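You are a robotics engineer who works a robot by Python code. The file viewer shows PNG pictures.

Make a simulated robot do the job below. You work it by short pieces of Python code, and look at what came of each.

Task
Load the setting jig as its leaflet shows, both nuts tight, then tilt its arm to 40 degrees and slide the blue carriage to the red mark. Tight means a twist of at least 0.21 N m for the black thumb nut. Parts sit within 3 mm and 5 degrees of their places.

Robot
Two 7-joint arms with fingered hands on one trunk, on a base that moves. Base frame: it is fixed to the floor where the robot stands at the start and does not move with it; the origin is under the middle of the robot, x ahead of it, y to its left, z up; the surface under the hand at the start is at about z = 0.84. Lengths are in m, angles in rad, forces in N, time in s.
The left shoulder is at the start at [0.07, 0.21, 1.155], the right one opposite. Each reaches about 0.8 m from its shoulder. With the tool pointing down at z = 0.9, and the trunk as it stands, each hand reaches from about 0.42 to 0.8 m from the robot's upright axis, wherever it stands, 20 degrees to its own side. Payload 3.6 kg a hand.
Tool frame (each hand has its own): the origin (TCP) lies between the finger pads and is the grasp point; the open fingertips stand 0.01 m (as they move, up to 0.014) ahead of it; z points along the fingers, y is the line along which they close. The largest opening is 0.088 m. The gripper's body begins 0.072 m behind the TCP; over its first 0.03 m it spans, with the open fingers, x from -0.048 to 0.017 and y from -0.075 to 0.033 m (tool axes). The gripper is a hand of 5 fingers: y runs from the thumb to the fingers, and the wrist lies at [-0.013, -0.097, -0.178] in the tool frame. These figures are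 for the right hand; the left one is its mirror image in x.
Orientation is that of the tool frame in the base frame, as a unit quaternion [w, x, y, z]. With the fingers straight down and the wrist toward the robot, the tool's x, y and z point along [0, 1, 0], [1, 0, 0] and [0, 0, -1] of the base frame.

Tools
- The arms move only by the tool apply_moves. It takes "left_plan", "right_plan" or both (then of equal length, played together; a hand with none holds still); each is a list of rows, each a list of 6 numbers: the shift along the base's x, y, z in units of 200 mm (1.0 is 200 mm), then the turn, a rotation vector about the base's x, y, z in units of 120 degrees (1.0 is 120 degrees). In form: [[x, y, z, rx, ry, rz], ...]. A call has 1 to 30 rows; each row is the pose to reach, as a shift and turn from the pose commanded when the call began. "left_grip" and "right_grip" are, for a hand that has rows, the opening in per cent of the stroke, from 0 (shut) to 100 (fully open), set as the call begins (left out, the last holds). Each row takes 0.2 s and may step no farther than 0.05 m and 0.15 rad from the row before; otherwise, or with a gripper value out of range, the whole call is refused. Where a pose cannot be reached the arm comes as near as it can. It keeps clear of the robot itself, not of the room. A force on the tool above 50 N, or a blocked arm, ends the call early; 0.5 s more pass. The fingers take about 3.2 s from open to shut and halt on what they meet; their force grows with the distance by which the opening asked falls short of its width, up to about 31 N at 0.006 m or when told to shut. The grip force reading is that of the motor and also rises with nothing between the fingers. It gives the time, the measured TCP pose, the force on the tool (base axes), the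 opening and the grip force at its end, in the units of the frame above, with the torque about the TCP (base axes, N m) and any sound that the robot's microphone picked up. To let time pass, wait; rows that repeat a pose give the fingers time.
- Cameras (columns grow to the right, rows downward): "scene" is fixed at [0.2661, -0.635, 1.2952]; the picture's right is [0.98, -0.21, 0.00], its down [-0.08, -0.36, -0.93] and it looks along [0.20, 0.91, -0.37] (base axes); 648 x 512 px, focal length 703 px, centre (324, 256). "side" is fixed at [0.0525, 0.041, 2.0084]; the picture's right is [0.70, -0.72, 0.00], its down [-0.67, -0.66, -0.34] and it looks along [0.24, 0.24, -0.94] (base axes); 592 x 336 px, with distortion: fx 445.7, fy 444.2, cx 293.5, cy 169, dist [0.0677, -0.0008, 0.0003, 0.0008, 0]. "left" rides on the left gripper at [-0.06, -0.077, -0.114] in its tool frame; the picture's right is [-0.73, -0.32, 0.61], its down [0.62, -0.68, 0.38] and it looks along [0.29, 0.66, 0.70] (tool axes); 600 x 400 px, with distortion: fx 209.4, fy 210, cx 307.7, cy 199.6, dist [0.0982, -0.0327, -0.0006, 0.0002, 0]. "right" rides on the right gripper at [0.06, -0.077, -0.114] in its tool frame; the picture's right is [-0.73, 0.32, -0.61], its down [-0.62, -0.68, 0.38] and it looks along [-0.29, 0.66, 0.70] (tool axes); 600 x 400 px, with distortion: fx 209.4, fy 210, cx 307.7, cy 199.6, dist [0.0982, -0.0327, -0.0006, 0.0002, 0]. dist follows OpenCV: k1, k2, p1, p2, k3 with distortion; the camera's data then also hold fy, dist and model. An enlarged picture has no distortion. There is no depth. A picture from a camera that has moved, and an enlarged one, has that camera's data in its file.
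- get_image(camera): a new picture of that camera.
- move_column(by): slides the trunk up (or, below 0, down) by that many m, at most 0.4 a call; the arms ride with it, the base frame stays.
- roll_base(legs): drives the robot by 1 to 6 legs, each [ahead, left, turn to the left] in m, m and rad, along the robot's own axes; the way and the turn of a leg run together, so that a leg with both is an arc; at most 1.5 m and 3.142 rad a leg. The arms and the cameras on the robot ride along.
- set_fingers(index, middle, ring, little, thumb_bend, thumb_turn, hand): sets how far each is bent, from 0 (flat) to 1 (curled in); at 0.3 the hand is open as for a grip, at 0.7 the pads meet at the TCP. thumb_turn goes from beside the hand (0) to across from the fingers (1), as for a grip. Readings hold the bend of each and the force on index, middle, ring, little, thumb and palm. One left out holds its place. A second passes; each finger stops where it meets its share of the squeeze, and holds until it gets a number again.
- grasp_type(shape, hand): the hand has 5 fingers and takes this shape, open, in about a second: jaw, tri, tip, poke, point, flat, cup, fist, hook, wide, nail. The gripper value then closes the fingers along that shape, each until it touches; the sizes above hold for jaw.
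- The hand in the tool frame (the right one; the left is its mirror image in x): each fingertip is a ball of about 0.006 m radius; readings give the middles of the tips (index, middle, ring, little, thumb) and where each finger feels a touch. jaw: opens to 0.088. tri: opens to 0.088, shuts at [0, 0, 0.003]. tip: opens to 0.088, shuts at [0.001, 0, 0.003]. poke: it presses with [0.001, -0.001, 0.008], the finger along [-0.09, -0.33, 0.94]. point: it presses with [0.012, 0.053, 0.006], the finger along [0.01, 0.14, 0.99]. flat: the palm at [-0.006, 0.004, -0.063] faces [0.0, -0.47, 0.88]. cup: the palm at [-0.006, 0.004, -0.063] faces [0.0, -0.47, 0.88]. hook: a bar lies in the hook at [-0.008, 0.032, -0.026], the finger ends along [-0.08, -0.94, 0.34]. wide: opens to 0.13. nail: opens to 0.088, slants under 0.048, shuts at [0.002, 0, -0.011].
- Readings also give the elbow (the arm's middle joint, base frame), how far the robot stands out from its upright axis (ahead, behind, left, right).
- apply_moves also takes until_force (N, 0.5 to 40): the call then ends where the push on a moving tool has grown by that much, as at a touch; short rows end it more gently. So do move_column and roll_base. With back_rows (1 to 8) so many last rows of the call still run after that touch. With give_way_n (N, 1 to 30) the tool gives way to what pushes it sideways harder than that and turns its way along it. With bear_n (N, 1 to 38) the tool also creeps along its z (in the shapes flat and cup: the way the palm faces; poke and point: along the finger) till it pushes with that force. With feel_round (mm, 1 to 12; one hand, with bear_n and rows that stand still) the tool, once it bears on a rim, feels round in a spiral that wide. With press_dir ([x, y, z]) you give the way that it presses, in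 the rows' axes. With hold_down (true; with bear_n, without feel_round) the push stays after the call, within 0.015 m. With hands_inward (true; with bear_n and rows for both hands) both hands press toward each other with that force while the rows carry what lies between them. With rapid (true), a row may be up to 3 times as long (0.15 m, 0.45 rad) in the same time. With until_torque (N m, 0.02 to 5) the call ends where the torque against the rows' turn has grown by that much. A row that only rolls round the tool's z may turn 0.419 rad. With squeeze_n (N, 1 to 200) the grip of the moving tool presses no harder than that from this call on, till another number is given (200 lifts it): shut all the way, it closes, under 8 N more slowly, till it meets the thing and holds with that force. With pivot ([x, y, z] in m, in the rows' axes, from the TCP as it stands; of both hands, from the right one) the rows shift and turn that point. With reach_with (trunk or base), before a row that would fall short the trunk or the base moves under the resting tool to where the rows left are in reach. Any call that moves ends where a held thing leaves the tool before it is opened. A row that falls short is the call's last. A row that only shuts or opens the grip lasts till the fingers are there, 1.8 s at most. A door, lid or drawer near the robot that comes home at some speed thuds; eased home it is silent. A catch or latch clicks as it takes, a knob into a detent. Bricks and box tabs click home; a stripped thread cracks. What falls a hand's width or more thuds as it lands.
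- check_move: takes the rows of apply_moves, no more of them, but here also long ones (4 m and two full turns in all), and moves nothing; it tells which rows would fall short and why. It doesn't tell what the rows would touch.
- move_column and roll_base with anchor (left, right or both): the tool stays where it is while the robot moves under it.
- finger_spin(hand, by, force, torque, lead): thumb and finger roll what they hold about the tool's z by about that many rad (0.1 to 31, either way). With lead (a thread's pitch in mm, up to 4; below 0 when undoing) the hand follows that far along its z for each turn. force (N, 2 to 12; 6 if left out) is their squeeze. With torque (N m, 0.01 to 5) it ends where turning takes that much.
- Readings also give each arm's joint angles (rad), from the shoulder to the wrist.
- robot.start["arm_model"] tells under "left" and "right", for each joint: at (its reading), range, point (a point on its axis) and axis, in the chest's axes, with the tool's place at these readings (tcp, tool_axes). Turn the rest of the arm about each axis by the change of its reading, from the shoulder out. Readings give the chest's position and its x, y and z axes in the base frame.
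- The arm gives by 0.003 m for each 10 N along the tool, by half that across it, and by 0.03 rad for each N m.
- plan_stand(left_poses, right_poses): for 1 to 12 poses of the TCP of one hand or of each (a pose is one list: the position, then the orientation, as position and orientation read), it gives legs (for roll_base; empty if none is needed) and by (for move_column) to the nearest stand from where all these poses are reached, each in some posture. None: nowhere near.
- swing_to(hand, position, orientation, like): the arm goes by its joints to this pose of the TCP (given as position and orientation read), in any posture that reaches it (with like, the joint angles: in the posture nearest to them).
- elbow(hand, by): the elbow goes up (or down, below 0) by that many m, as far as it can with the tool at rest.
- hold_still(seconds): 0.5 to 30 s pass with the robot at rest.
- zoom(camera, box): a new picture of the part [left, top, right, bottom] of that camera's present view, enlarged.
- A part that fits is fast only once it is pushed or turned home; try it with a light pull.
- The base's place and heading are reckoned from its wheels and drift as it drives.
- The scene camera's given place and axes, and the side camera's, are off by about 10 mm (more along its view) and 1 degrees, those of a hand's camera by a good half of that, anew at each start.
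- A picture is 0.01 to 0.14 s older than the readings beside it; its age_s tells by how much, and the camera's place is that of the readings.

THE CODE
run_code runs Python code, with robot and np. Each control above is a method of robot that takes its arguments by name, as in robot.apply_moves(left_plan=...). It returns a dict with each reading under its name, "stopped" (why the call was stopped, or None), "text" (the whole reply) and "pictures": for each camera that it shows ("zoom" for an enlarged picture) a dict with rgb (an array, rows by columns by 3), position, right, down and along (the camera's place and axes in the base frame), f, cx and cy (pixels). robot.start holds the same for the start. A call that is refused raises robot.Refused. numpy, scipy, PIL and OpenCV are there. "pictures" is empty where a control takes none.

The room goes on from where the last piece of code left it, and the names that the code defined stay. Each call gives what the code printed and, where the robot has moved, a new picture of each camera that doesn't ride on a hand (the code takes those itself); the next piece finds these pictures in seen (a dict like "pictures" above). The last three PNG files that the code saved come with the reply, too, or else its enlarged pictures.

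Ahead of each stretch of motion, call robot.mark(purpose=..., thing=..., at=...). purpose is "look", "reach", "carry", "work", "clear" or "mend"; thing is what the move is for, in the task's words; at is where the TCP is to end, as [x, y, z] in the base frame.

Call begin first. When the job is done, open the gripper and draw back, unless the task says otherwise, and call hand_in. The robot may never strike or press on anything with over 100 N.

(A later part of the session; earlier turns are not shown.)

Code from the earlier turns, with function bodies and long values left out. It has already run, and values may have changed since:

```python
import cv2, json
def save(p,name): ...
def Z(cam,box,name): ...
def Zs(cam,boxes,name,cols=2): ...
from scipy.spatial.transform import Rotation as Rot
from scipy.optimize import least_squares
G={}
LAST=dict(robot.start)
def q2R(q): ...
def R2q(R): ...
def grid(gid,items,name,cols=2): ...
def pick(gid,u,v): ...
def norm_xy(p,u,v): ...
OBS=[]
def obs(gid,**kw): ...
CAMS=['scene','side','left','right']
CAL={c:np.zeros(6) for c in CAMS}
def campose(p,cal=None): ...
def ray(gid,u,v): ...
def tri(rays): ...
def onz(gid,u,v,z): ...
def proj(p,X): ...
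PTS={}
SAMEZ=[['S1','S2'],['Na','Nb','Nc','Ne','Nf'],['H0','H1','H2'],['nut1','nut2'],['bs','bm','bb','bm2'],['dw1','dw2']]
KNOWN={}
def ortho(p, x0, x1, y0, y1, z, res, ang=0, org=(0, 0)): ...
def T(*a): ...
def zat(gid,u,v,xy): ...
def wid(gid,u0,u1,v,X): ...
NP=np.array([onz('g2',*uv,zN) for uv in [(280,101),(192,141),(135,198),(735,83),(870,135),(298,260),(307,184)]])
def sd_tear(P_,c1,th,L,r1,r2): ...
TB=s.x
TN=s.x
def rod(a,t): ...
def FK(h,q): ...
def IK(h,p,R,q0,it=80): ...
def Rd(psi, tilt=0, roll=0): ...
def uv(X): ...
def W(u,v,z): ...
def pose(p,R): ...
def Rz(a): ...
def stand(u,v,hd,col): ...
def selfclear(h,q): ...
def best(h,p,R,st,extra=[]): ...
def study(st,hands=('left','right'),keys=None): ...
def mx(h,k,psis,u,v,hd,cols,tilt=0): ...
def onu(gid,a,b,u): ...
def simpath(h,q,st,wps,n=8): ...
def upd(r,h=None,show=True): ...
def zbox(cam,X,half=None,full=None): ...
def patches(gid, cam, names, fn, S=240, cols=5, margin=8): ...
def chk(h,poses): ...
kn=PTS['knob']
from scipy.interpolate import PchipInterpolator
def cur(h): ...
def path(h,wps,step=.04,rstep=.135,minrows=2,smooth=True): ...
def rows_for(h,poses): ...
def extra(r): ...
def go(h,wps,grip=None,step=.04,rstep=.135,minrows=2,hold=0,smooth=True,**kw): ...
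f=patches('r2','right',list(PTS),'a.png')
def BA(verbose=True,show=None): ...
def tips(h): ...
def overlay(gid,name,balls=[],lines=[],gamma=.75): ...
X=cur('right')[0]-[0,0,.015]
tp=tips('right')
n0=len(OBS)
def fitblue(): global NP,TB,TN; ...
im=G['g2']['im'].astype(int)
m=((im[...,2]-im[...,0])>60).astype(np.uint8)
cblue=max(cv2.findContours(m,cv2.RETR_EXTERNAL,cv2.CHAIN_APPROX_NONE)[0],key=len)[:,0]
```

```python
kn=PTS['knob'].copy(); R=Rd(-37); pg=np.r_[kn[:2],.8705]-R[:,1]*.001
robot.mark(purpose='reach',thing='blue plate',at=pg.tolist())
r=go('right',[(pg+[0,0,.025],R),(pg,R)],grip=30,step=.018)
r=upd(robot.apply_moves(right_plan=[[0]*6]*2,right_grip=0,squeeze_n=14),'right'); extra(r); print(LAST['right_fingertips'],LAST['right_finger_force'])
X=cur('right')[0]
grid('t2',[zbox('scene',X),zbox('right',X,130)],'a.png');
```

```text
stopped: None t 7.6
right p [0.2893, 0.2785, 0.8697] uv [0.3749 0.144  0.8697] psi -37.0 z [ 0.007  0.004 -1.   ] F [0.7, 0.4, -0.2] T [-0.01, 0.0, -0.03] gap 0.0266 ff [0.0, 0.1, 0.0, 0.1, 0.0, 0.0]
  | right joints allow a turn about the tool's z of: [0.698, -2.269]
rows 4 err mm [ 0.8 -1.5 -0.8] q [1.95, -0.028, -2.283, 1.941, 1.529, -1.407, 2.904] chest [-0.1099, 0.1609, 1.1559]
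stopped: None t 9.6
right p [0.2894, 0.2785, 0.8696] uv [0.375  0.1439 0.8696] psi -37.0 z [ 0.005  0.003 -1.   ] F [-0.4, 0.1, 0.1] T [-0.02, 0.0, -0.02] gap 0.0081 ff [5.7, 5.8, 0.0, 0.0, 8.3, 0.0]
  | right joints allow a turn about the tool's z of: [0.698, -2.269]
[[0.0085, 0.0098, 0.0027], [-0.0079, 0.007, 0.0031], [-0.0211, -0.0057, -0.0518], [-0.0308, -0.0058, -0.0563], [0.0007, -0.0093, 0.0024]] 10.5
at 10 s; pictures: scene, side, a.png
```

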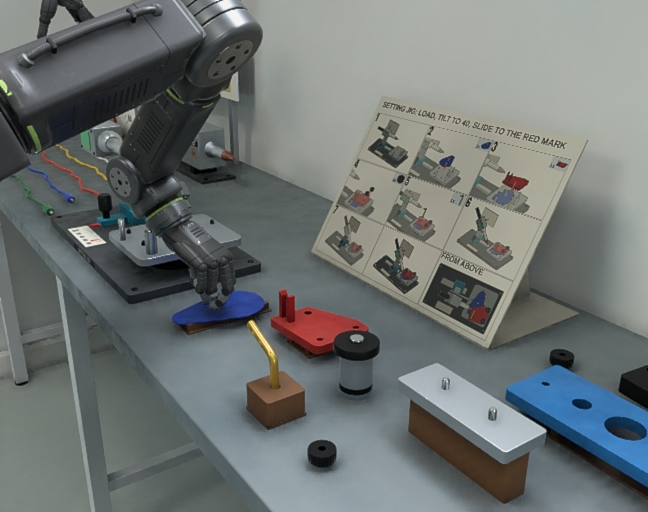

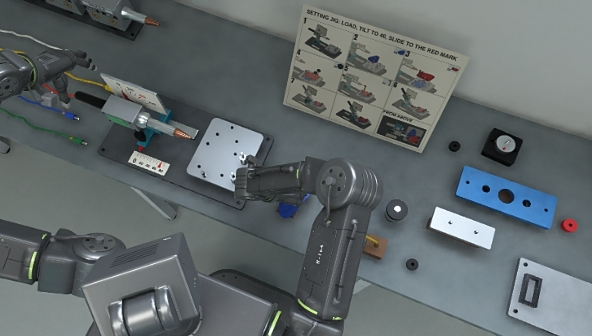

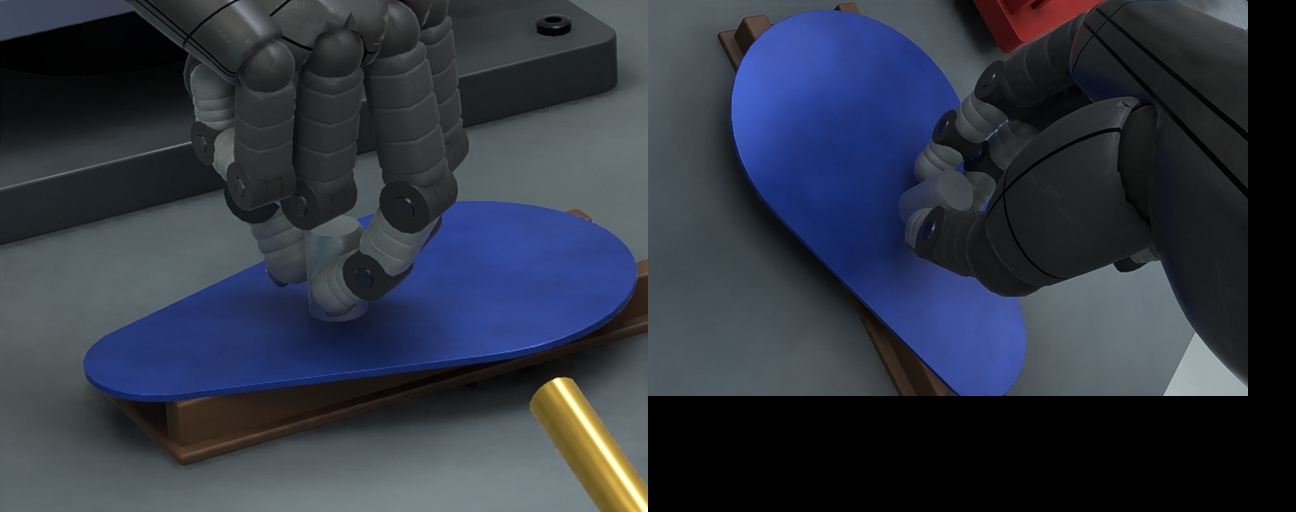

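```python
kt=np.r_[TN[:2]+.032*np.array([np.cos(TN[2]),np.sin(TN[2])]),.916]; print(kt,uv(kt))
robot.mark(purpose='carry',thing='blue plate',at=kt.tolist())
p=cur('right')[0]
r=go('right',[(p+[0,0,.025],Rd(-35)),(W(.39,.15,.95),Rd(40)),(W(.42,.215,.992),Rd(142.6))],step=.025)
print(LAST['right_fingertips'])
X=cur('right')[0]
grid('t3',[zbox('scene',X,65),zbox('right',X,150),zbox('side',X,60),('right',None)],'a.png');
patches('r3','right',['S1','S2','PT','Na','Nb','Nc','Ne','Nf','scrF'],'b.png');
```

```text
[0.2402 0.4969 0.916 ] [0.4146 0.3643 0.916 ]
stopped: None t 15.0
right p [0.3023, 0.3633, 0.9914] uv [0.4198 0.217  0.9914] psi 142.5 z [-0.004  0.    -1.   ] F [0.6, -0.6, -1.6] T [-0.01, -0.05, 0.0] gap 0.0061 ff [9.0, 6.8, 0.0, 0.1, 11.7, 0.1]
  | right joints allow a turn about the tool's z of: [0.873, -0.524]
rows 25 err mm [-0.9  1.8 -0.6] q [1.712, 0.389, -1.717, 1.52, 2.286, -1.154, -1.126] chest [-0.1068, 0.1624, 1.1545]
[[0.0063, 0.0102, 0.0039], [-0.0077, 0.006, 0.0025], [-0.0215, -0.0034, -0.0551], [-0.031, -0.0038, -0.0602], [0.0017, -0.0088, 0.0022]]
at 15 s; pictures: scene, side, a.png, b.png
```

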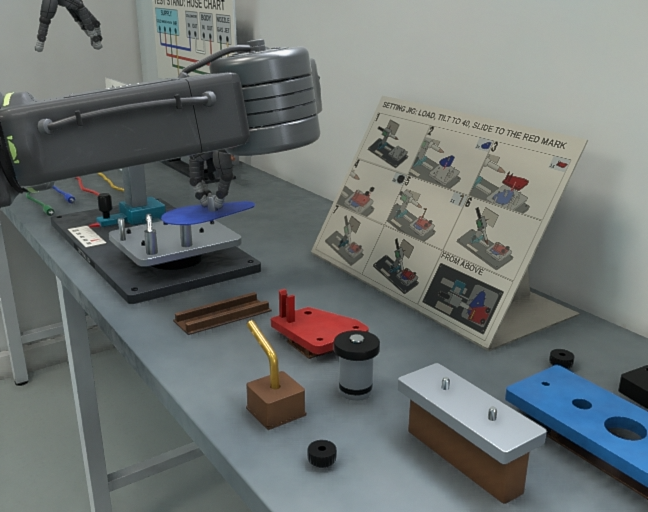

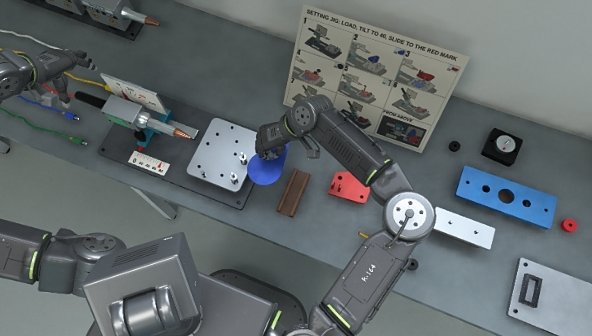

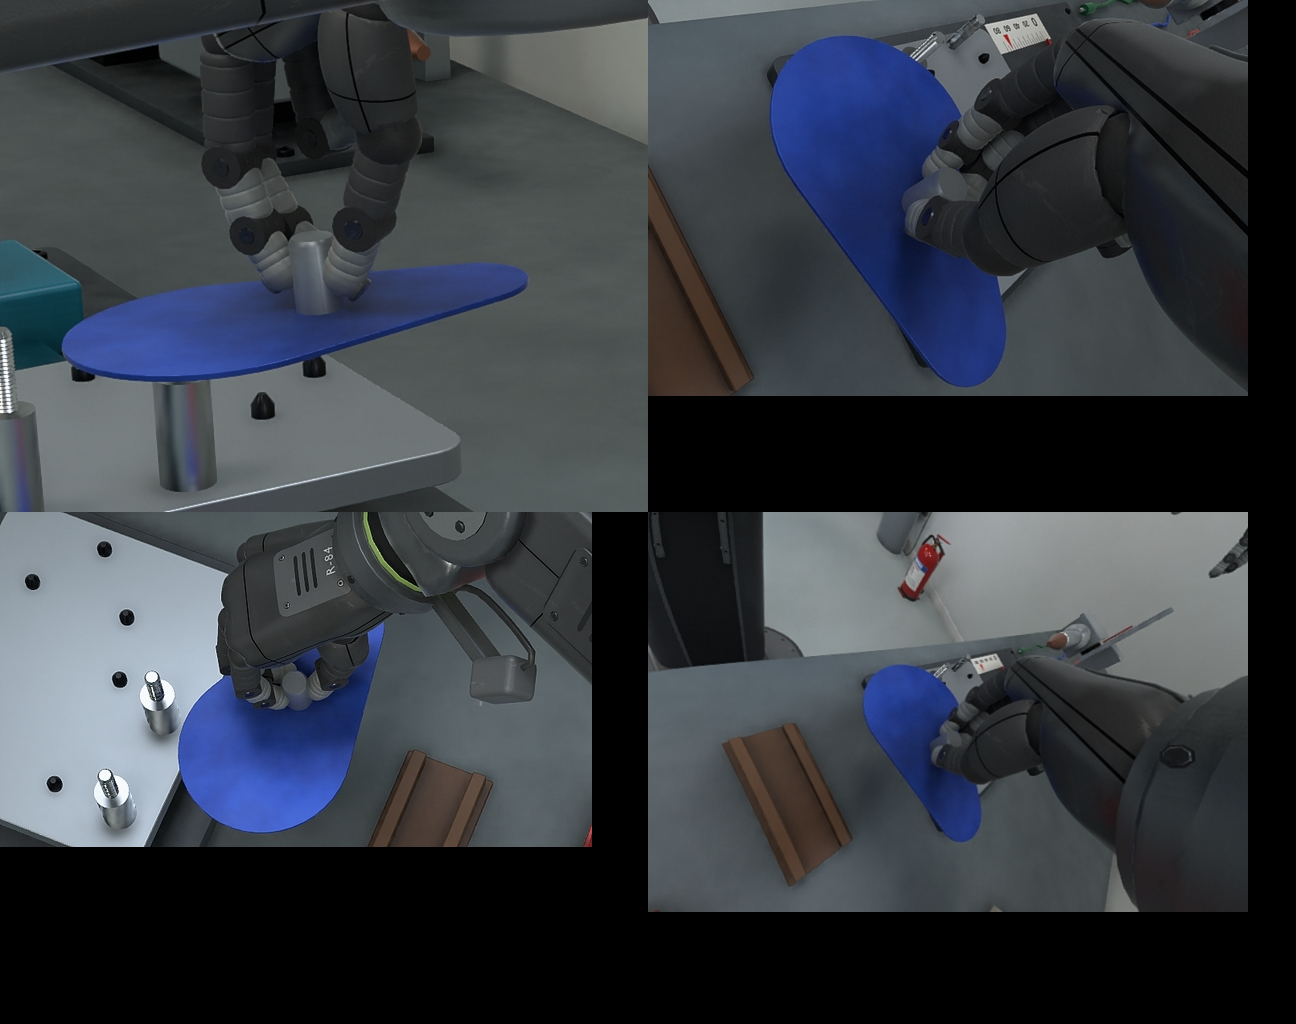

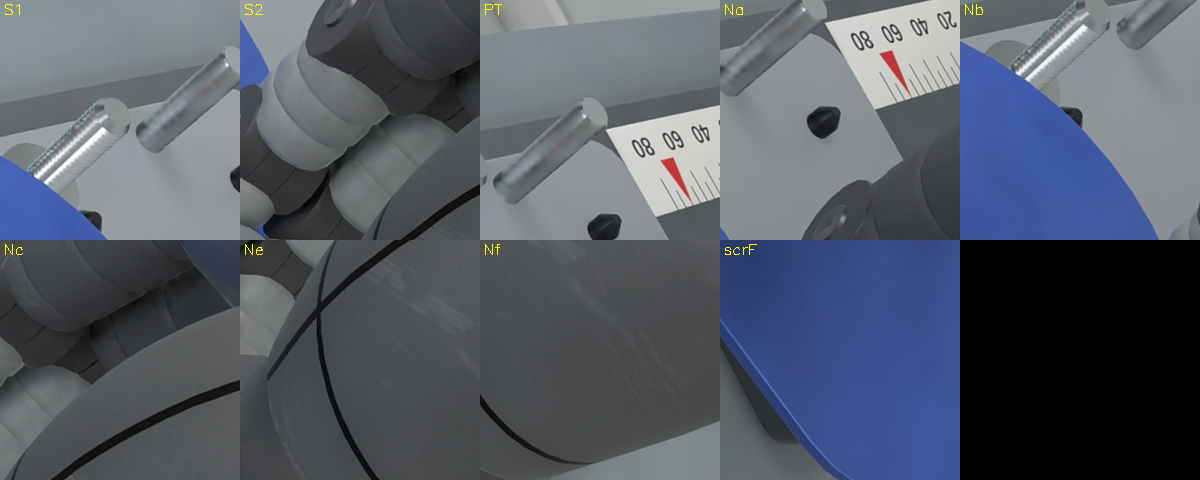

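```python
obs('r3',S1=(116,113),PT=(594,111),Na=(835,111)); BA(); fitblue()
r1_,r2_,L_=TB[4],TB[5],TB[3]; al=np.arccos((r1_-r2_)/L_)
a1=np.linspace(al,2*np.pi-al,60); a2=np.linspace(-al,al,30)
OUT=np.r_[np.c_[r1_*np.cos(a1)-.032,r1_*np.sin(a1)],np.c_[L_+r2_*np.cos(a2)-.032,r2_*np.sin(a2)]]
BM=np.r_[np.c_[OUT,np.zeros(len(OUT))],np.c_[OUT,np.full(len(OUT),-.002)]]   # origin: knob foot
def hull_sd(pts,poly):
    from scipy.spatial import ConvexHull
    e=ConvexHull(poly).equations; return (pts@e[:,:2].T+e[:,2]).max(1)
def fit_blue_pose(gid,p0,R0):
    data=[]
    for p in G[gid]['ps']:
        if 'dist' in p: continue
        im=p['rgb'].astype(float); m=((im[...,2]>1.45*im[...,1])&(im[...,2]>1.6*im[...,0])&(im[...,2]>35)).astype(np.uint8)
        cs=[c[:,0] for c in cv2.findContours(m,cv2.RETR_EXTERNAL,cv2.CHAIN_APPROX_NONE)[0] if cv2.contourArea(c)>400]
        if not cs: continue
        c=np.vstack(cs).astype(float); h,w=m.shape
        c=c[(hull_sd(c,c)>-1.5)&(c[:,0]>1)&(c[:,1]>1)&(c[:,0]<w-2)&(c[:,1]<h-2)][::3]; data.append((p,c))
    def f(x):
        X=BM@(Rot.from_rotvec(x[3:]).as_matrix()@R0).T+p0+x[:3]
        return np.concatenate([hull_sd(c,proj(p,X))+.5 for p,c in data])
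    s=least_squares(f,np.zeros(6),x_scale=[.001]*3+[.02]*3,loss='soft_l1'); s=least_squares(f,s.x,x_scale=[.001]*3+[.02]*3,loss='cauchy')
    R=Rot.from_rotvec(s.x[3:]).as_matrix()@R0; p=p0+s.x[:3]
    print('blue',p,uv(p),'ypr',Rot.from_matrix(R).as_euler('ZYX',degrees=True),'med res',np.median(np.abs(s.fun)))
    return p,R
pb,Rb=fit_blue_pose('t3',cur('right')[0]-[0,0,.014],Rz(.4))
X=BM@Rb.T+pb; print('lowest',X[:,2].min()); overlay('t3','a.png',[(pb+Rb[:,2]*.022,.002)],[X[:90]])
pt,Rt=cur('right'); print('in tool',Rt.T@(pb-pt))
```

```text
scene [ 0.2 -2.8 -8.1] [-0.22 -0.87 -0.56]
side [ 8.4  1.7 -5.6] [ 0.07 -0.46 -0.66]
left [-2.2 -6.   7.9] [-0.15  0.21 -0.21]
right [ 3.1  2.2 -1.6] [-0.44 -0.18  0.13]
odo [ 0.0007 -0.0013 -0.0016]
H2 [0.4182 0.1436 0.8656] [0.7 0.7 0.7]
S1 [0.2044 0.4038 0.9617] [0.5 0.4 0.7]
S2 [0.2576 0.4262 0.9617] [0.6 0.4 0.7]
blk [0.3456 0.0306 0.8739] [1.  1.  0.8]
knob [0.2889 0.2788 0.8776] [0.3 0.4 0.7]
nut1 [ 0.3798 -0.0653  0.8565] [1.3 1.1 0.8]
nut2 [0.7145 0.0625 0.8566] [1.5 1.6 0.8]
rms 0.45829863875740756
left [ 0.  -0.  -0.1  0.1  0.5 -0.2] left [-0.1 -0.   0.1 -0.1 -0.5  0.1] right [-0.3 -0.2  0.2  0.9 -1.3  0.3] right [ 0.1 -0.  -0.   0.1  0.3 -0. ] right [ 0.1  0.1 -0.  -1.1  0.6  0.3] right [ 0.1  0.1 -0.1 -0.1  0.1 -0.6] 
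0.8557758264763847 [0.3183 0.2915 3.5458 0.076  0.0439 0.0198] 203.1584025793103 [0.21   0.4838 0.3971 0.0046] 22.75034353040157 0.031968423189660436
blue [0.2997 0.3603 0.9771] [0.4163 0.2153 0.9771] ypr [13.3763 -2.8726 -2.1179] med res 0.45204807639184175
lowest 0.9707853269289032
in tool [0.0039 0.0002 0.0143]
at 15 s; pictures: a.png
```

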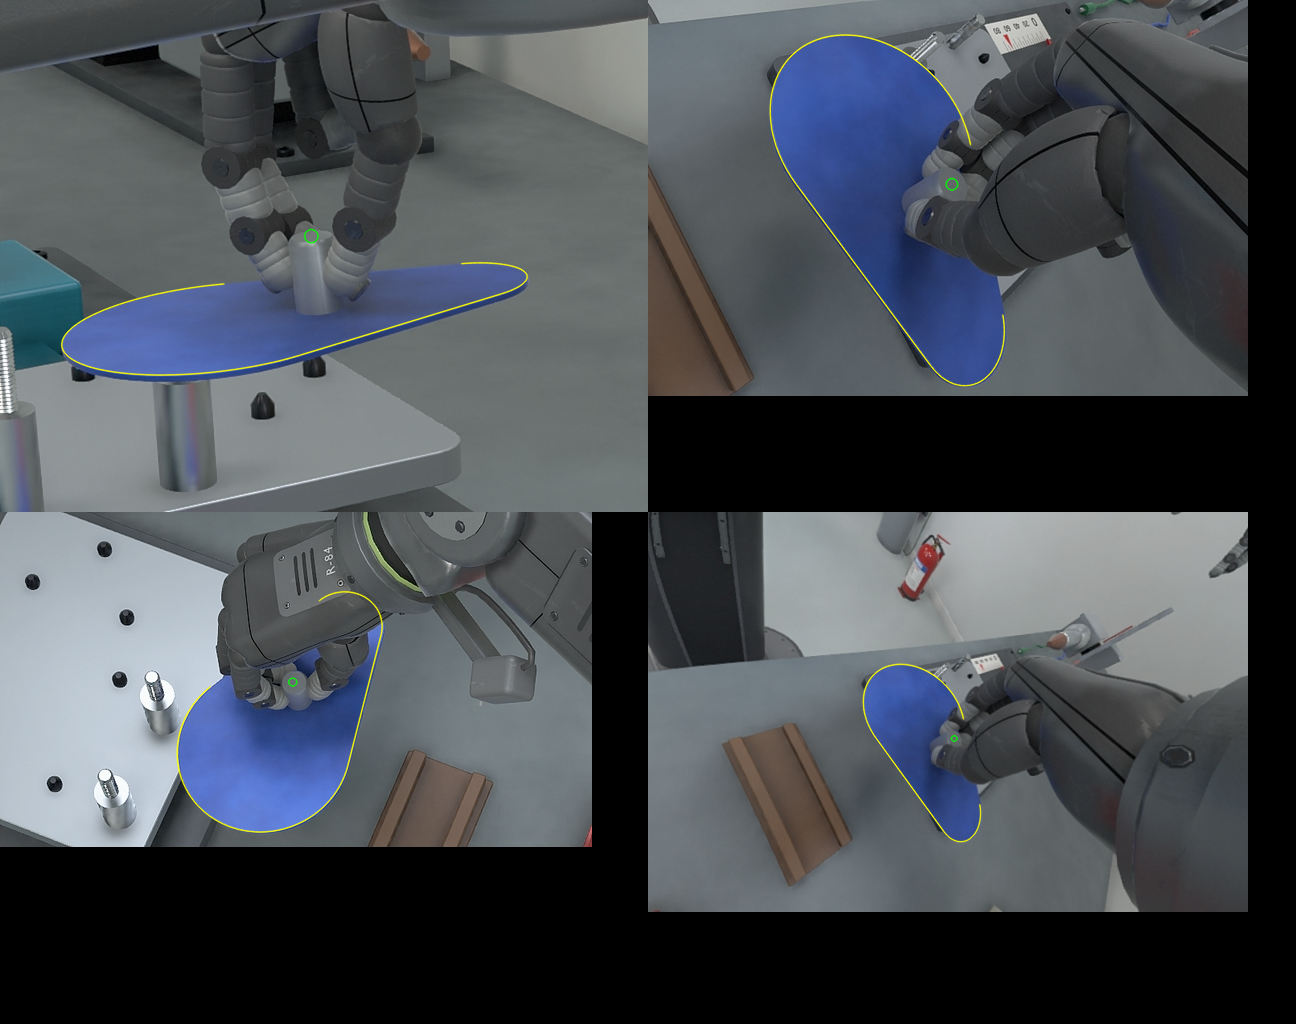

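```python
def tool_for(h,po,Ro,pg,Rg):
    pt,Rt=cur(h); D=Rg@Ro.T; return pg+D@(pt-po),D@Rt
kt=np.r_[TN[:2]+.032*np.array([np.cos(TN[2]),np.sin(TN[2])]),.902]; Rn=Rz(TN[2])
pf,Rf=tool_for('right',pb,Rb,kt,Rn); print(uv(pf))
wps=[(pf+W(.006,-.085,.080),Rf),(pf+W(.006,-.018,.074),Rf),(pf+W(.003,0,.045),Rf),(pf+W(0,0,.017),Rf)]
t=robot.check_move(right_plan=rows_for('right',wps+[(pf,Rf)]))['text']; print(t)
if 'every row' in t:
    r=go('right',wps,step=.022)
    X=cur('right')[0]
    grid('t4',[zbox('scene',X,65),zbox('right',X,150),zbox('side',X,50),zbox('left',X,100)],None)
    pb,Rb=fit_blue_pose('t4',X-[0,0,.014],Rn); print('off',uv(pb-kt))
    X=BM@Rb.T+pb; overlay('t4','a.png',[(q,.001) for q in NP],[X[:90]])
```

```text
[0.4176 0.3656 0.9162]
every row is in reach
right fingertips at the last pose, as now bent (base frame): [[0.229, 0.497, 0.914], [0.24, 0.507, 0.915], [0.259, 0.514, 0.972], [0.264, 0.522, 0.976], [0.249, 0.492, 0.915]]
stopped: None t 18.0
right p [0.2433, 0.4975, 0.9356] uv [0.4177 0.3636 0.9356] psi 151.7 z [-0.061  0.017 -0.998] F [-0.8, 0.2, -1.4] T [0.01, -0.02, -0.06] gap 0.0056 ff [9.3, 8.9, 0.0, 0.0, 11.6, 0.1]
  | right joints allow a turn about the tool's z of: [1.222, -0.175]
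rows 10 err mm [ 0.9 -1.8  2.4] q [1.538, -0.133, -1.691, 0.941, 2.304, -1.241, -1.335] chest [-0.1084, 0.1621, 1.1527]
blue [0.2403 0.4976 0.919 ] [0.415  0.3648 0.919 ] ypr [35.7646  0.1963 -1.1522] med res 1.0908221163333423
off [0.0013 0.001  0.017 ]
at 18 s; pictures: scene, side, a.png
```

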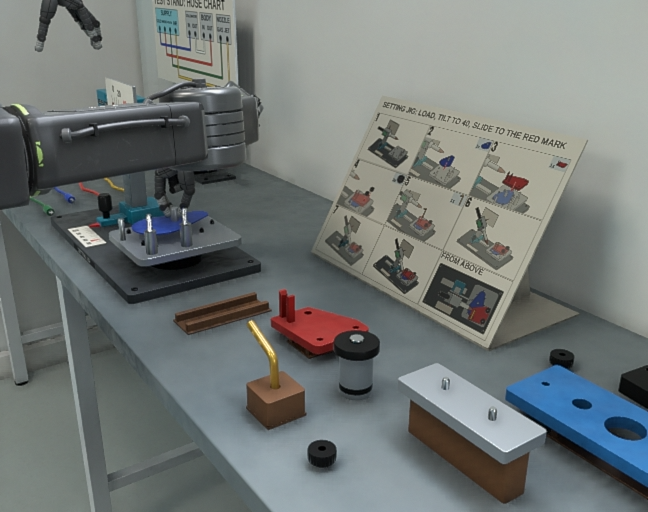

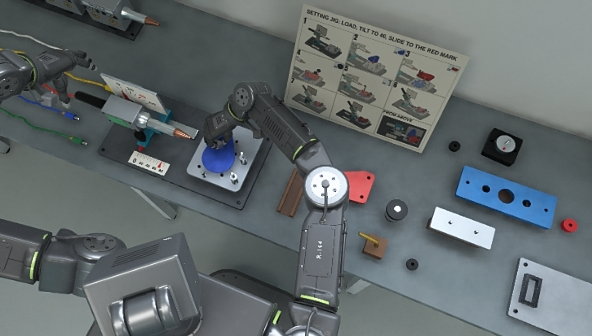

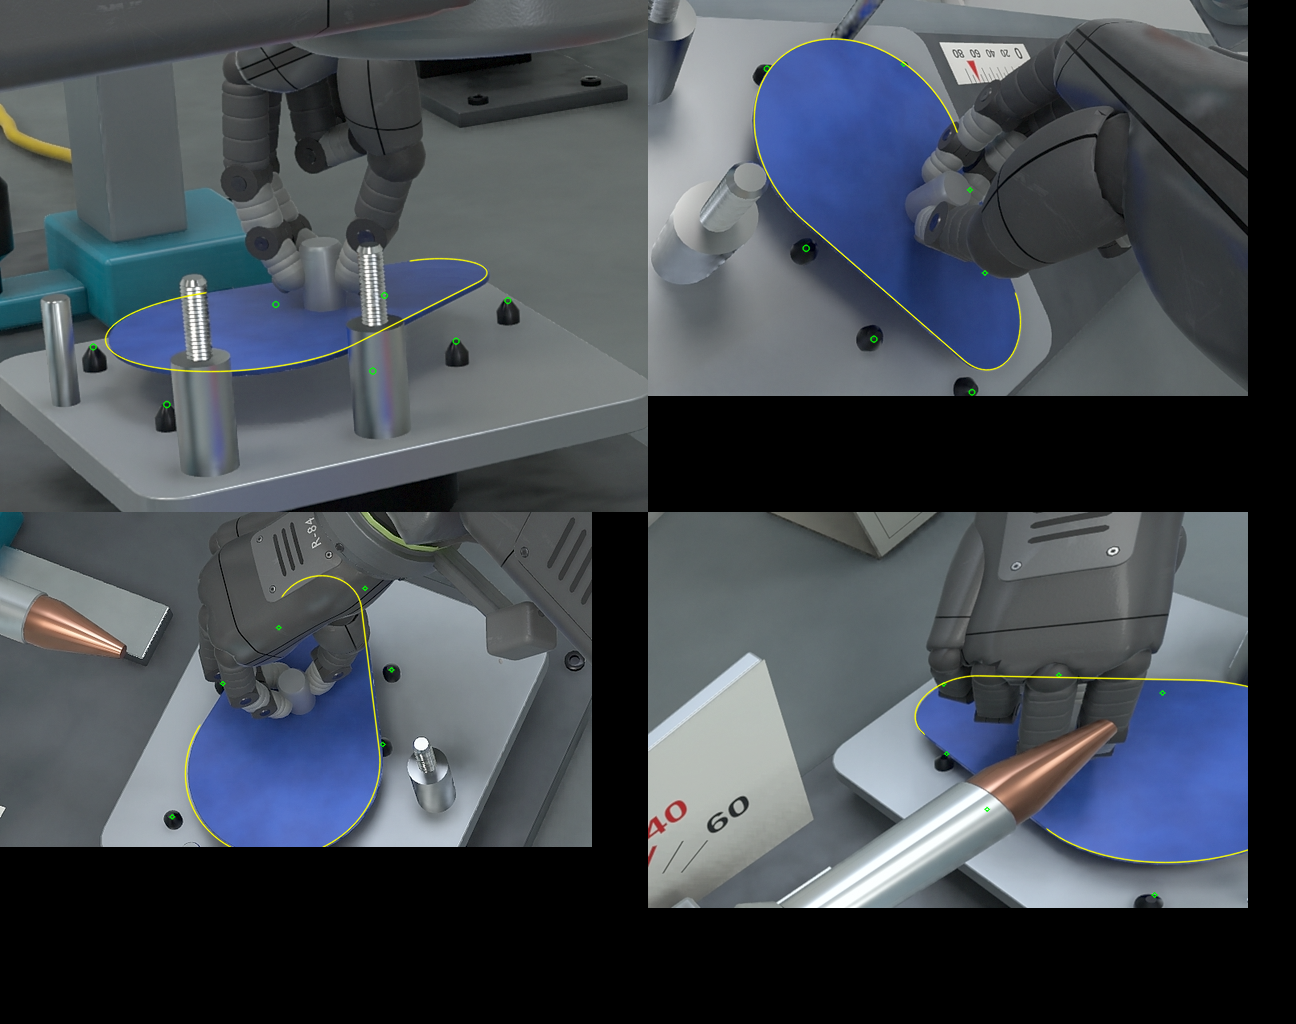

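```python
def lookblue(g):
    global pb,Rb
    X=cur('right')[0]
    grid(g,[zbox('scene',X,65),zbox('right',X,150),zbox('side',X,50)],None)
    pb,Rb=fit_blue_pose(g,X-[0,0,.016],Rn); print('off',uv(pb-kt))
    X=BM@Rb.T+pb; overlay(g,'a.png',[(q,.001) for q in NP],[X[:90]])
lookblue('t5')
pf,Rf=tool_for('right',pb,Rb,kt+[0,0,.0095],Rn)
r=go('right',[(pf,Rf)],rstep=.08)
lookblue('t5'); print(LAST['right_fingertips'])
```

```text
blue [0.241  0.4972 0.9193] [0.4154 0.3642 0.9193] ypr [36.6009  0.4788 -0.8766] med res 0.3890447588425161
off [0.0018 0.0004 0.0173]
stopped: None t 19.5
right p [0.241, 0.4956, 0.9279] uv [0.4149 0.3628 0.9279] psi 138.2 z [-0.052  0.047 -0.998] F [0.5, -0.4, -0.8] T [0.0, -0.03, -0.02] gap 0.0056 ff [9.4, 8.9, 0.0, 0.0, 11.5, 0.1]
  | right joints allow a turn about the tool's z of: [0.698, -0.524]
rows 5 err mm [-0.8 -0.   0.1] q [1.496, -0.007, -1.649, 1.178, 2.129, -1.023, -1.025] chest [-0.1088, 0.1612, 1.1551]
blue [0.2386 0.4954 0.9124] [0.4126 0.3635 0.9124] ypr [23.0067 -0.04    0.1937] med res 0.5599072709755433
off [-0.0011 -0.0004  0.0104]
[[0.0065, 0.0095, 0.0033], [-0.0079, 0.0066, 0.003], [-0.0215, -0.0034, -0.0551], [-0.031, -0.0038, -0.0602], [-0.0004, -0.0093, 0.0027]]
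at 20 s; pictures: scene, side, a.png
```

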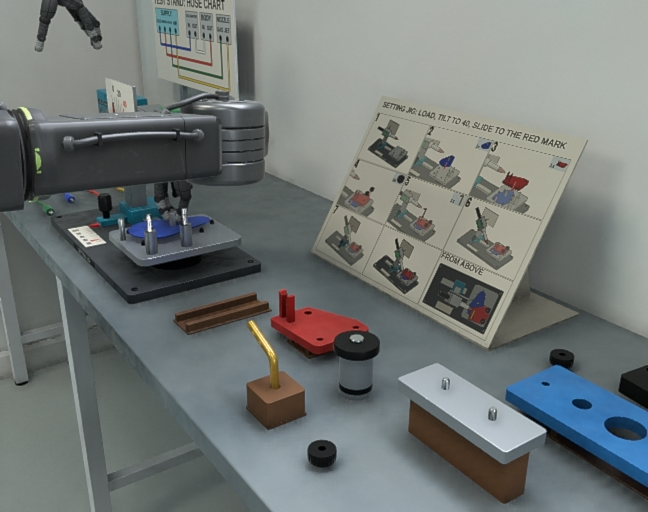

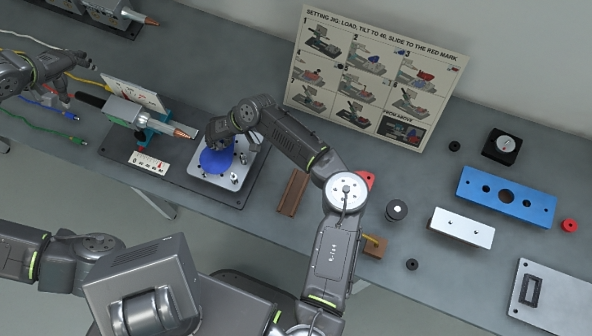

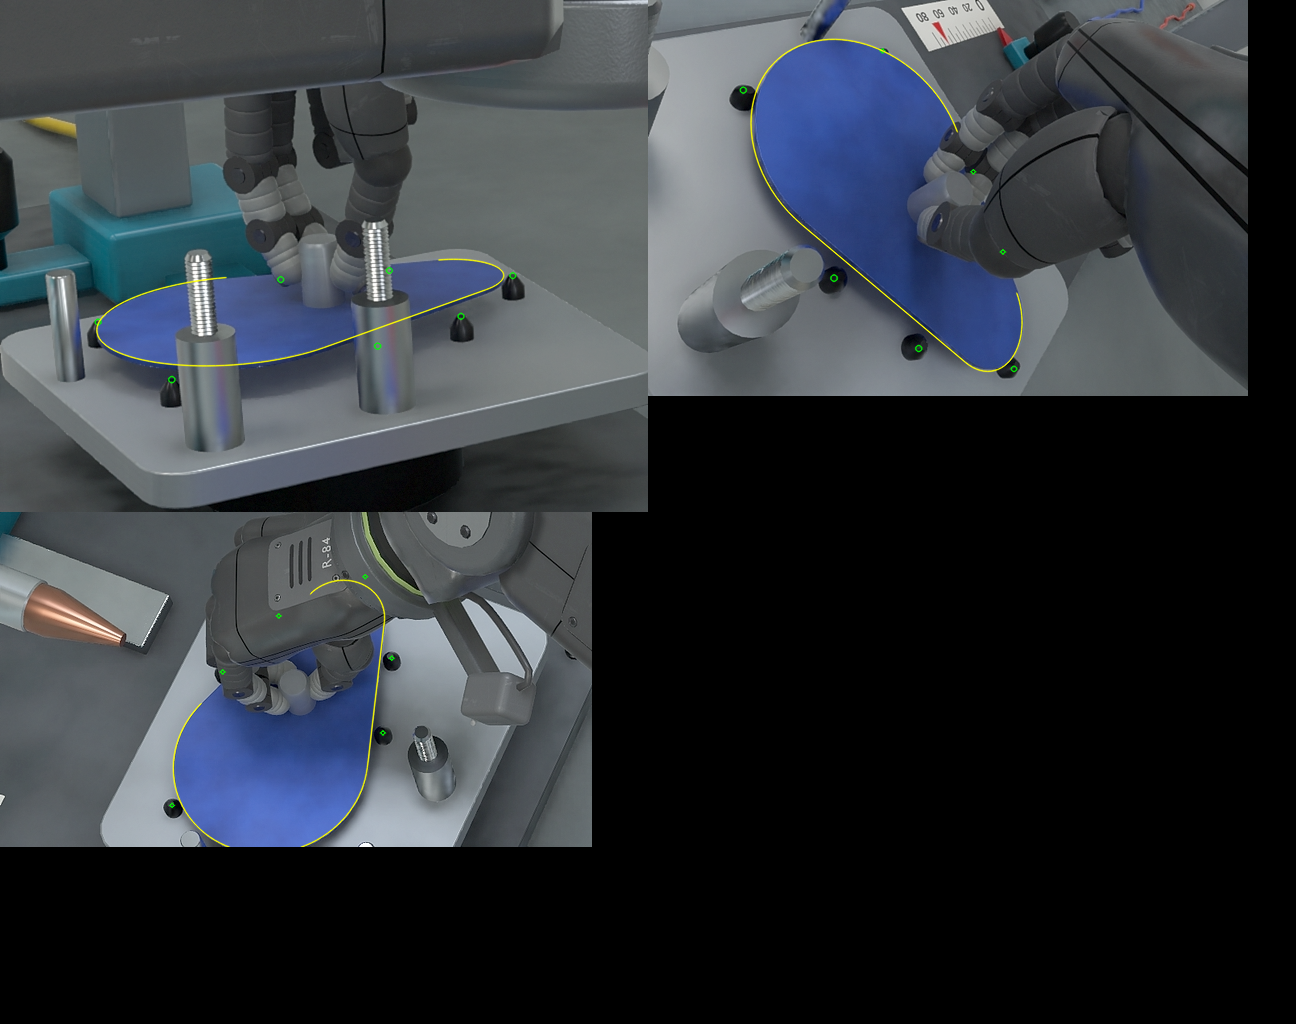

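```python
p,R=cur('right'); d=W(.0008,.0002,0)
r=go('right',[(p+d+[0,0,-.003],R),(p+d+[0,0,-.0125],R)],step=.0025,until_force=4)
lookblue('t5'); print(LAST['right_fingertips'])
```

```text
stopped: stopped in row 7 (right hand): the force on the tool changed by as much as was asked; the commanded pose now lies on the row's line, as far along as the tool got t 21.5
right p [0.2407, 0.4965, 0.9186] uv [0.4149 0.3637 0.9186] psi 138.2 z [-0.053  0.046 -0.998] F [-0.2, 1.5, -0.1] T [-0.02, 0.0, -0.05] gap 0.0056 ff [10.1, 9.4, 0.1, 0.0, 11.5, 0.0]
  | right joints allow a turn about the tool's z of: [0.698, -0.524]
  | stopped in row 7 (right hand): the force on the tool changed by as much as was asked; the commanded pose now lies on the row's line, as far along as the tool got
rows 7 err mm [-1.   0.4  3.2] q [1.475, -0.012, -1.649, 1.162, 2.119, -1.021, -1.038] chest [-0.109, 0.1616, 1.1551]
blue [0.239  0.4968 0.9038] [0.4135 0.3647 0.9038] ypr [23.356   1.7063 -1.5502] med res 0.44561655473958695
off [-0.0002  0.0008  0.0018]
[[0.0065, 0.0095, 0.0033], [-0.0079, 0.0066, 0.003], [-0.0215, -0.0034, -0.0551], [-0.031, -0.0038, -0.0602], [-0.0018, -0.0091, 0.0016]]
at 21 s; pictures: scene, side, a.png
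```

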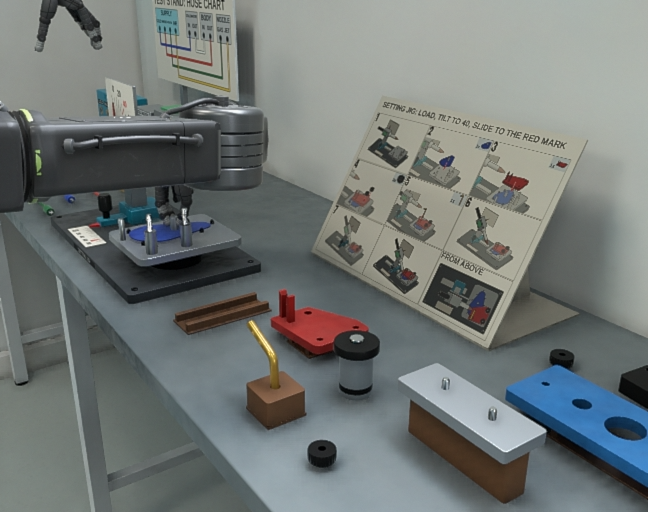

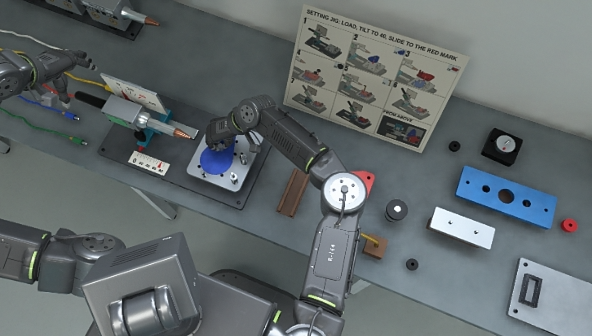

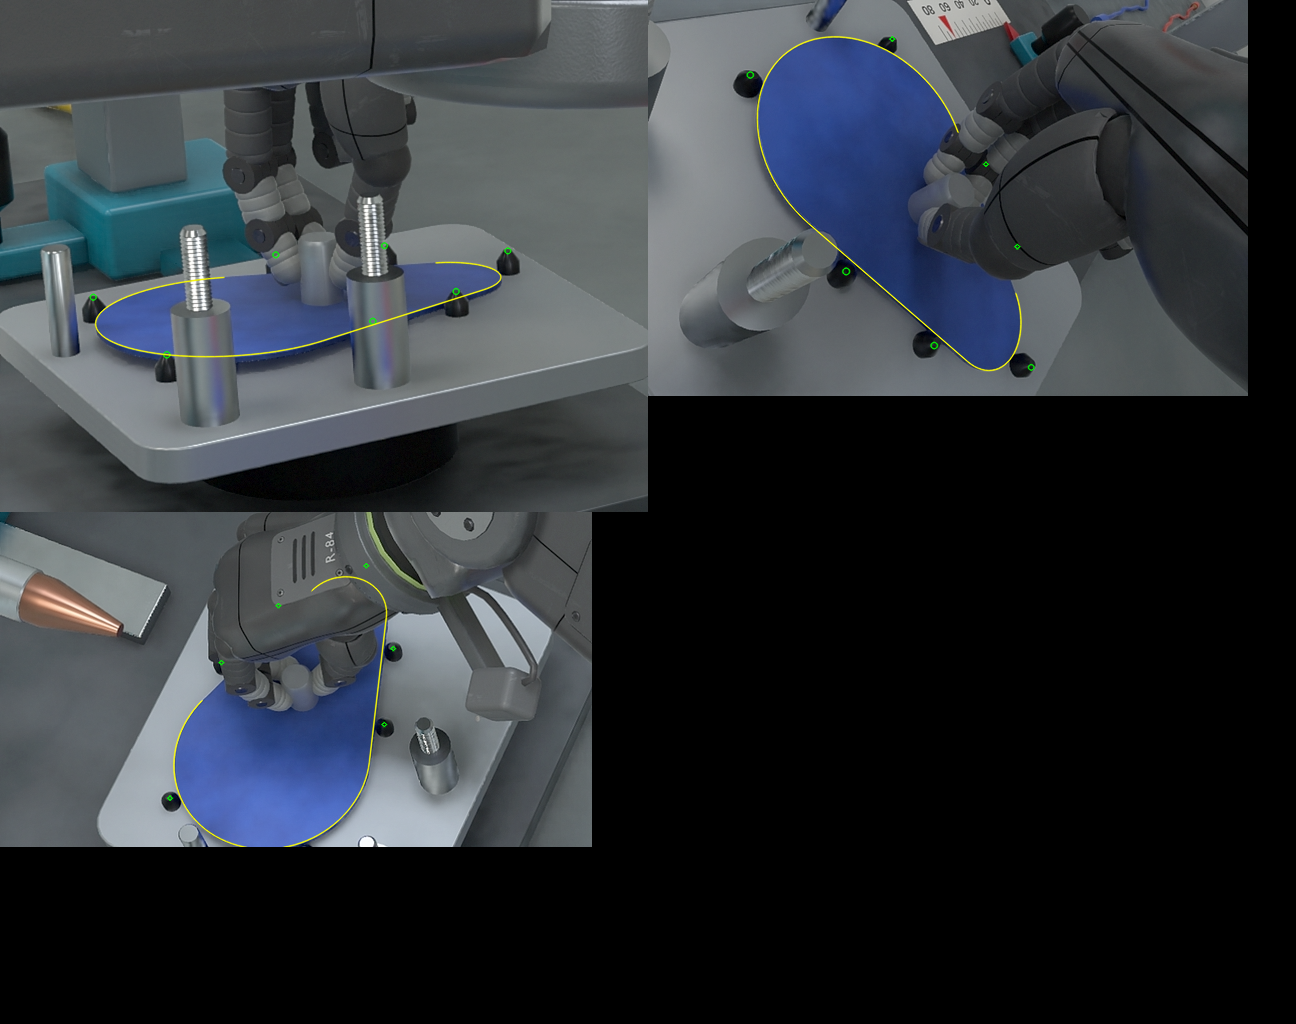

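```python
p,R=cur('right')
r=go('right',[(p+W(.0003,-.0007,-.002),R)],minrows=2)
robot.mark(purpose='clear',thing='blue plate',at=W(.43,.33,.99).tolist())
r=upd(robot.apply_moves(right_plan=[[0]*6],right_grip=28),'right')
lookblue('t5')
```

```text
stopped: None t 22.2
right p [0.2417, 0.4959, 0.9158] uv [0.4156 0.3628 0.9158] psi 138.2 z [-0.053  0.046 -0.998] F [-0.4, 2.0, 0.9] T [0.02, -0.01, -0.06] gap 0.0056 ff [9.2, 9.1, 0.0, 0.0, 11.1, 0.0]
  | right joints allow a turn about the tool's z of: [0.698, -0.524]
rows 2 err mm [ 0.5 -0.1 -0.8] q [1.471, -0.012, -1.649, 1.162, 2.117, -1.019, -1.042] chest [-0.109, 0.1615, 1.1551]
stopped: None t 23.8
right p [0.2409, 0.4954, 0.916] uv [0.4147 0.3626 0.916 ] psi 138.2 z [-0.053  0.046 -0.998] F [-0.4, 0.4, -0.2] T [0.01, 0.01, 0.01] gap 0.0248 ff [0.0, 0.1, 0.1, 0.1, 0.1, 0.0]
blue [0.2393 0.4974 0.9018] [0.414  0.365  0.9018] ypr [23.8873  0.2502 -0.2303] med res 0.5109757811018483
off [ 0.0003  0.0012 -0.0002]
at 24 s; pictures: scene, side, a.png
```

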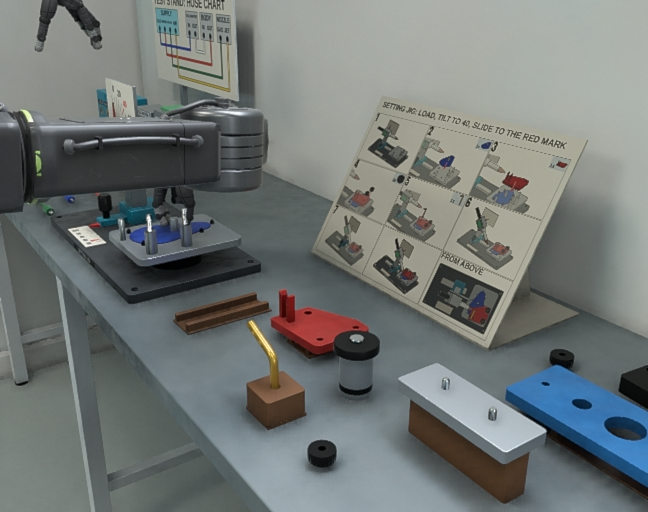

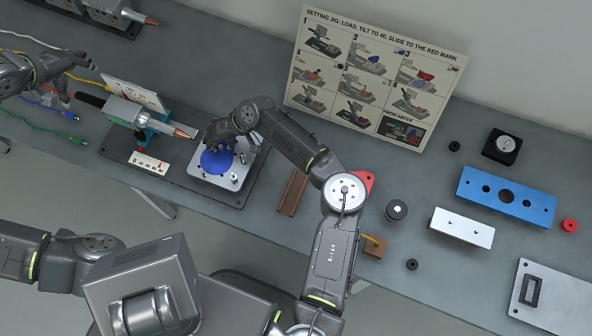

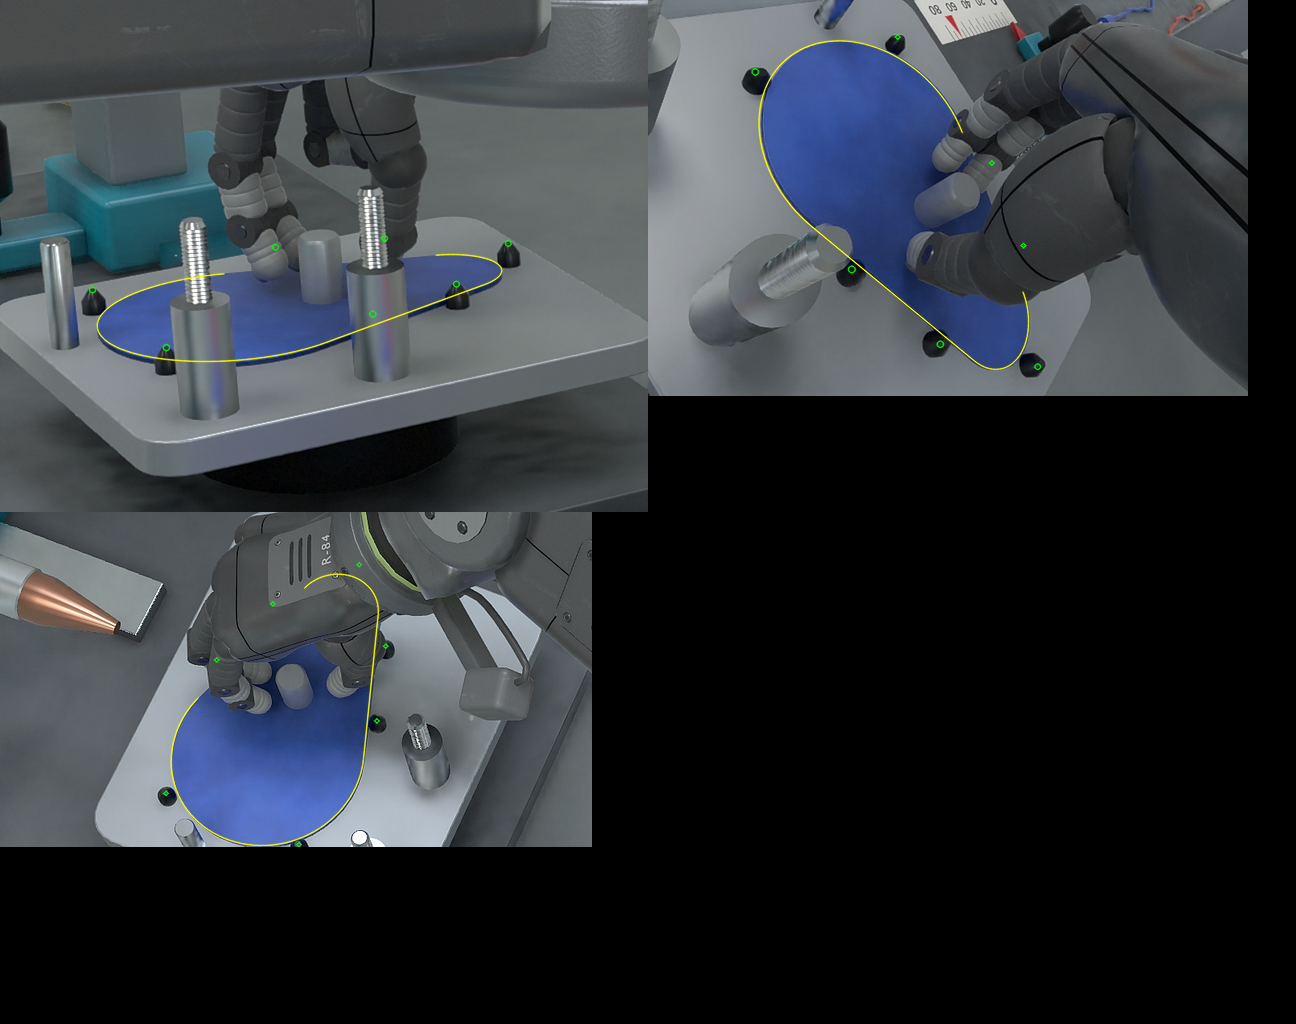

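```python
def redframe():
    a=PTS['H1']-PTS['H2']; return PTS['H2'].copy(),Rz(np.arctan2(a[1],a[0]))
pr,Rr=redframe(); print(pr,np.degrees(Rot.from_matrix(Rr).as_rotvec()))
im=G['g2']['im'].astype(int); m=((im[...,0]-im[...,1])>60)&(im[...,0]>165); m=m.astype(np.uint8); m[:335]=0; m[:,:600]=0
c=max(cv2.findContours(m,cv2.RETR_EXTERNAL,cv2.CHAIN_APPROX_NONE)[0],key=len); c=cv2.approxPolyDP(cv2.convexHull(c),.7,True)[:,0]
RO=np.array([Rr.T@(onz('g2',u,v,pr[2])-pr) for u,v in c]); print(np.round(RO[:,:2]*1000,1).tolist())
M=cv2.moments((RO[:,:2]*1000).astype(np.float32)); print('com',M['m10']/M['m00'],M['m01']/M['m00'])
for k in('H0','H1'): print(k,Rr.T@(PTS[k]-pr))
for a in [(734,730),(750,740),(778,760),(795,772),(829,765)]: print('fork foot',Rr.T@(onz('g1',*a,pr[2])-pr))
print('tops',Rr.T@(T(('g1',752,573),('g2',673,441))[0]-pr),Rr.T@(T(('g1',806,606),('g2',719,458))[0]-pr))
e=onz('g1',800,825,pr[2]); print('thick',zat('g1',800,871,e)-e)
pgr=pr+Rr@[.014,.0365,0]; psr=np.degrees(Rot.from_matrix(Rr).as_rotvec()[2])+90
p,R=cur('right')
robot.mark(purpose='reach',thing='red plate',at=[pgr[0],pgr[1],.859])
r=go('right',[(p+[0,0,.028],R),(W(.43,.335,.985),Rd(132)),(W(.44,.22,.99),Rd(122)),(np.r_[pgr[:2],.945],Rd(psr))])
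r=upd(robot.grasp_type(shape='wide',hand='right'),'right'); print(LAST['right_fingertips'])
f=patches('r4','right',['S1','S2','PT','Nb','Ne','Nf','scrF','H0','H1','H2','blk','cyl'],'a.png'); save(f,'b.png')
```

```text
[0.4182 0.1436 0.8656] [ 0.      0.     23.1334]
[[68.4, -12.6], [66.3, -13.8], [62.9, -14.4], [-6.2, -14.4], [-10.7, -13.1], [-13.9, -10.0], [-15.3, -6.7], [-22.7, 78.0], [-22.9, 84.7], [-21.3, 87.1], [-17.5, 87.6], [37.5, 87.6], [40.2, 86.2], [48.6, 69.3], [68.7, 25.5], [72.5, 16.2], [72.6, -3.5], [72.1, -7.5], [70.6, -10.4]]
com 21.771786284698525 33.87684773073626
H0 [0.0292 0.072  0.    ]
H1 [0.0581 0.     0.    ]
fork foot [-0.0093  0.0853  0.    ]
fork foot [-0.0089  0.0789  0.    ]
fork foot [-0.0089  0.0669  0.    ]
fork foot [-0.0088  0.0598  0.    ]
fork foot [-0.0007  0.0584  0.    ]
tops [-0.0047  0.083   0.0392] [-0.0041  0.0615  0.0391]
thick [-0.0002  0.     -0.0114]
stopped: None t 26.8
right p [0.4159, 0.1824, 0.9468] uv [0.4541 0.0062 0.9468] psi 113.4 z [-0.     0.002 -1.   ] F [0.9, -0.1, 0.6] T [-0.02, -0.01, -0.03] gap 0.0248 ff [0.0, 0.0, 0.1, 0.0, 0.0, 0.0]
  | right joints allow a turn about the tool's z of: [3.316, -0.873]
rows 12 err mm [-0.8 -0.2  1.8] q [1.592, 0.967, -1.695, 1.676, 2.122, -1.079, -1.044] chest [-0.1084, 0.1604, 1.1548]
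stopped: None t 27.7
right p [0.4164, 0.1822, 0.9473] uv [0.4545 0.0058 0.9473] psi 113.4 z [ 0.  0. -1.] F [-0.2, 0.4, -0.5] T [-0.01, -0.02, 0.01] gap 0.1268 ff [0.0, 0.0, 0.0, 0.0, 0.0, 0.0]
[[0.0056, 0.0689, -0.0115], [-0.0084, 0.0682, -0.0093], [-0.0241, 0.0632, -0.0091], [-0.0394, 0.0569, -0.0231], [-0.0016, -0.0693, -0.0113]]
at 28 s; pictures: scene, side, a.png, b.png
```

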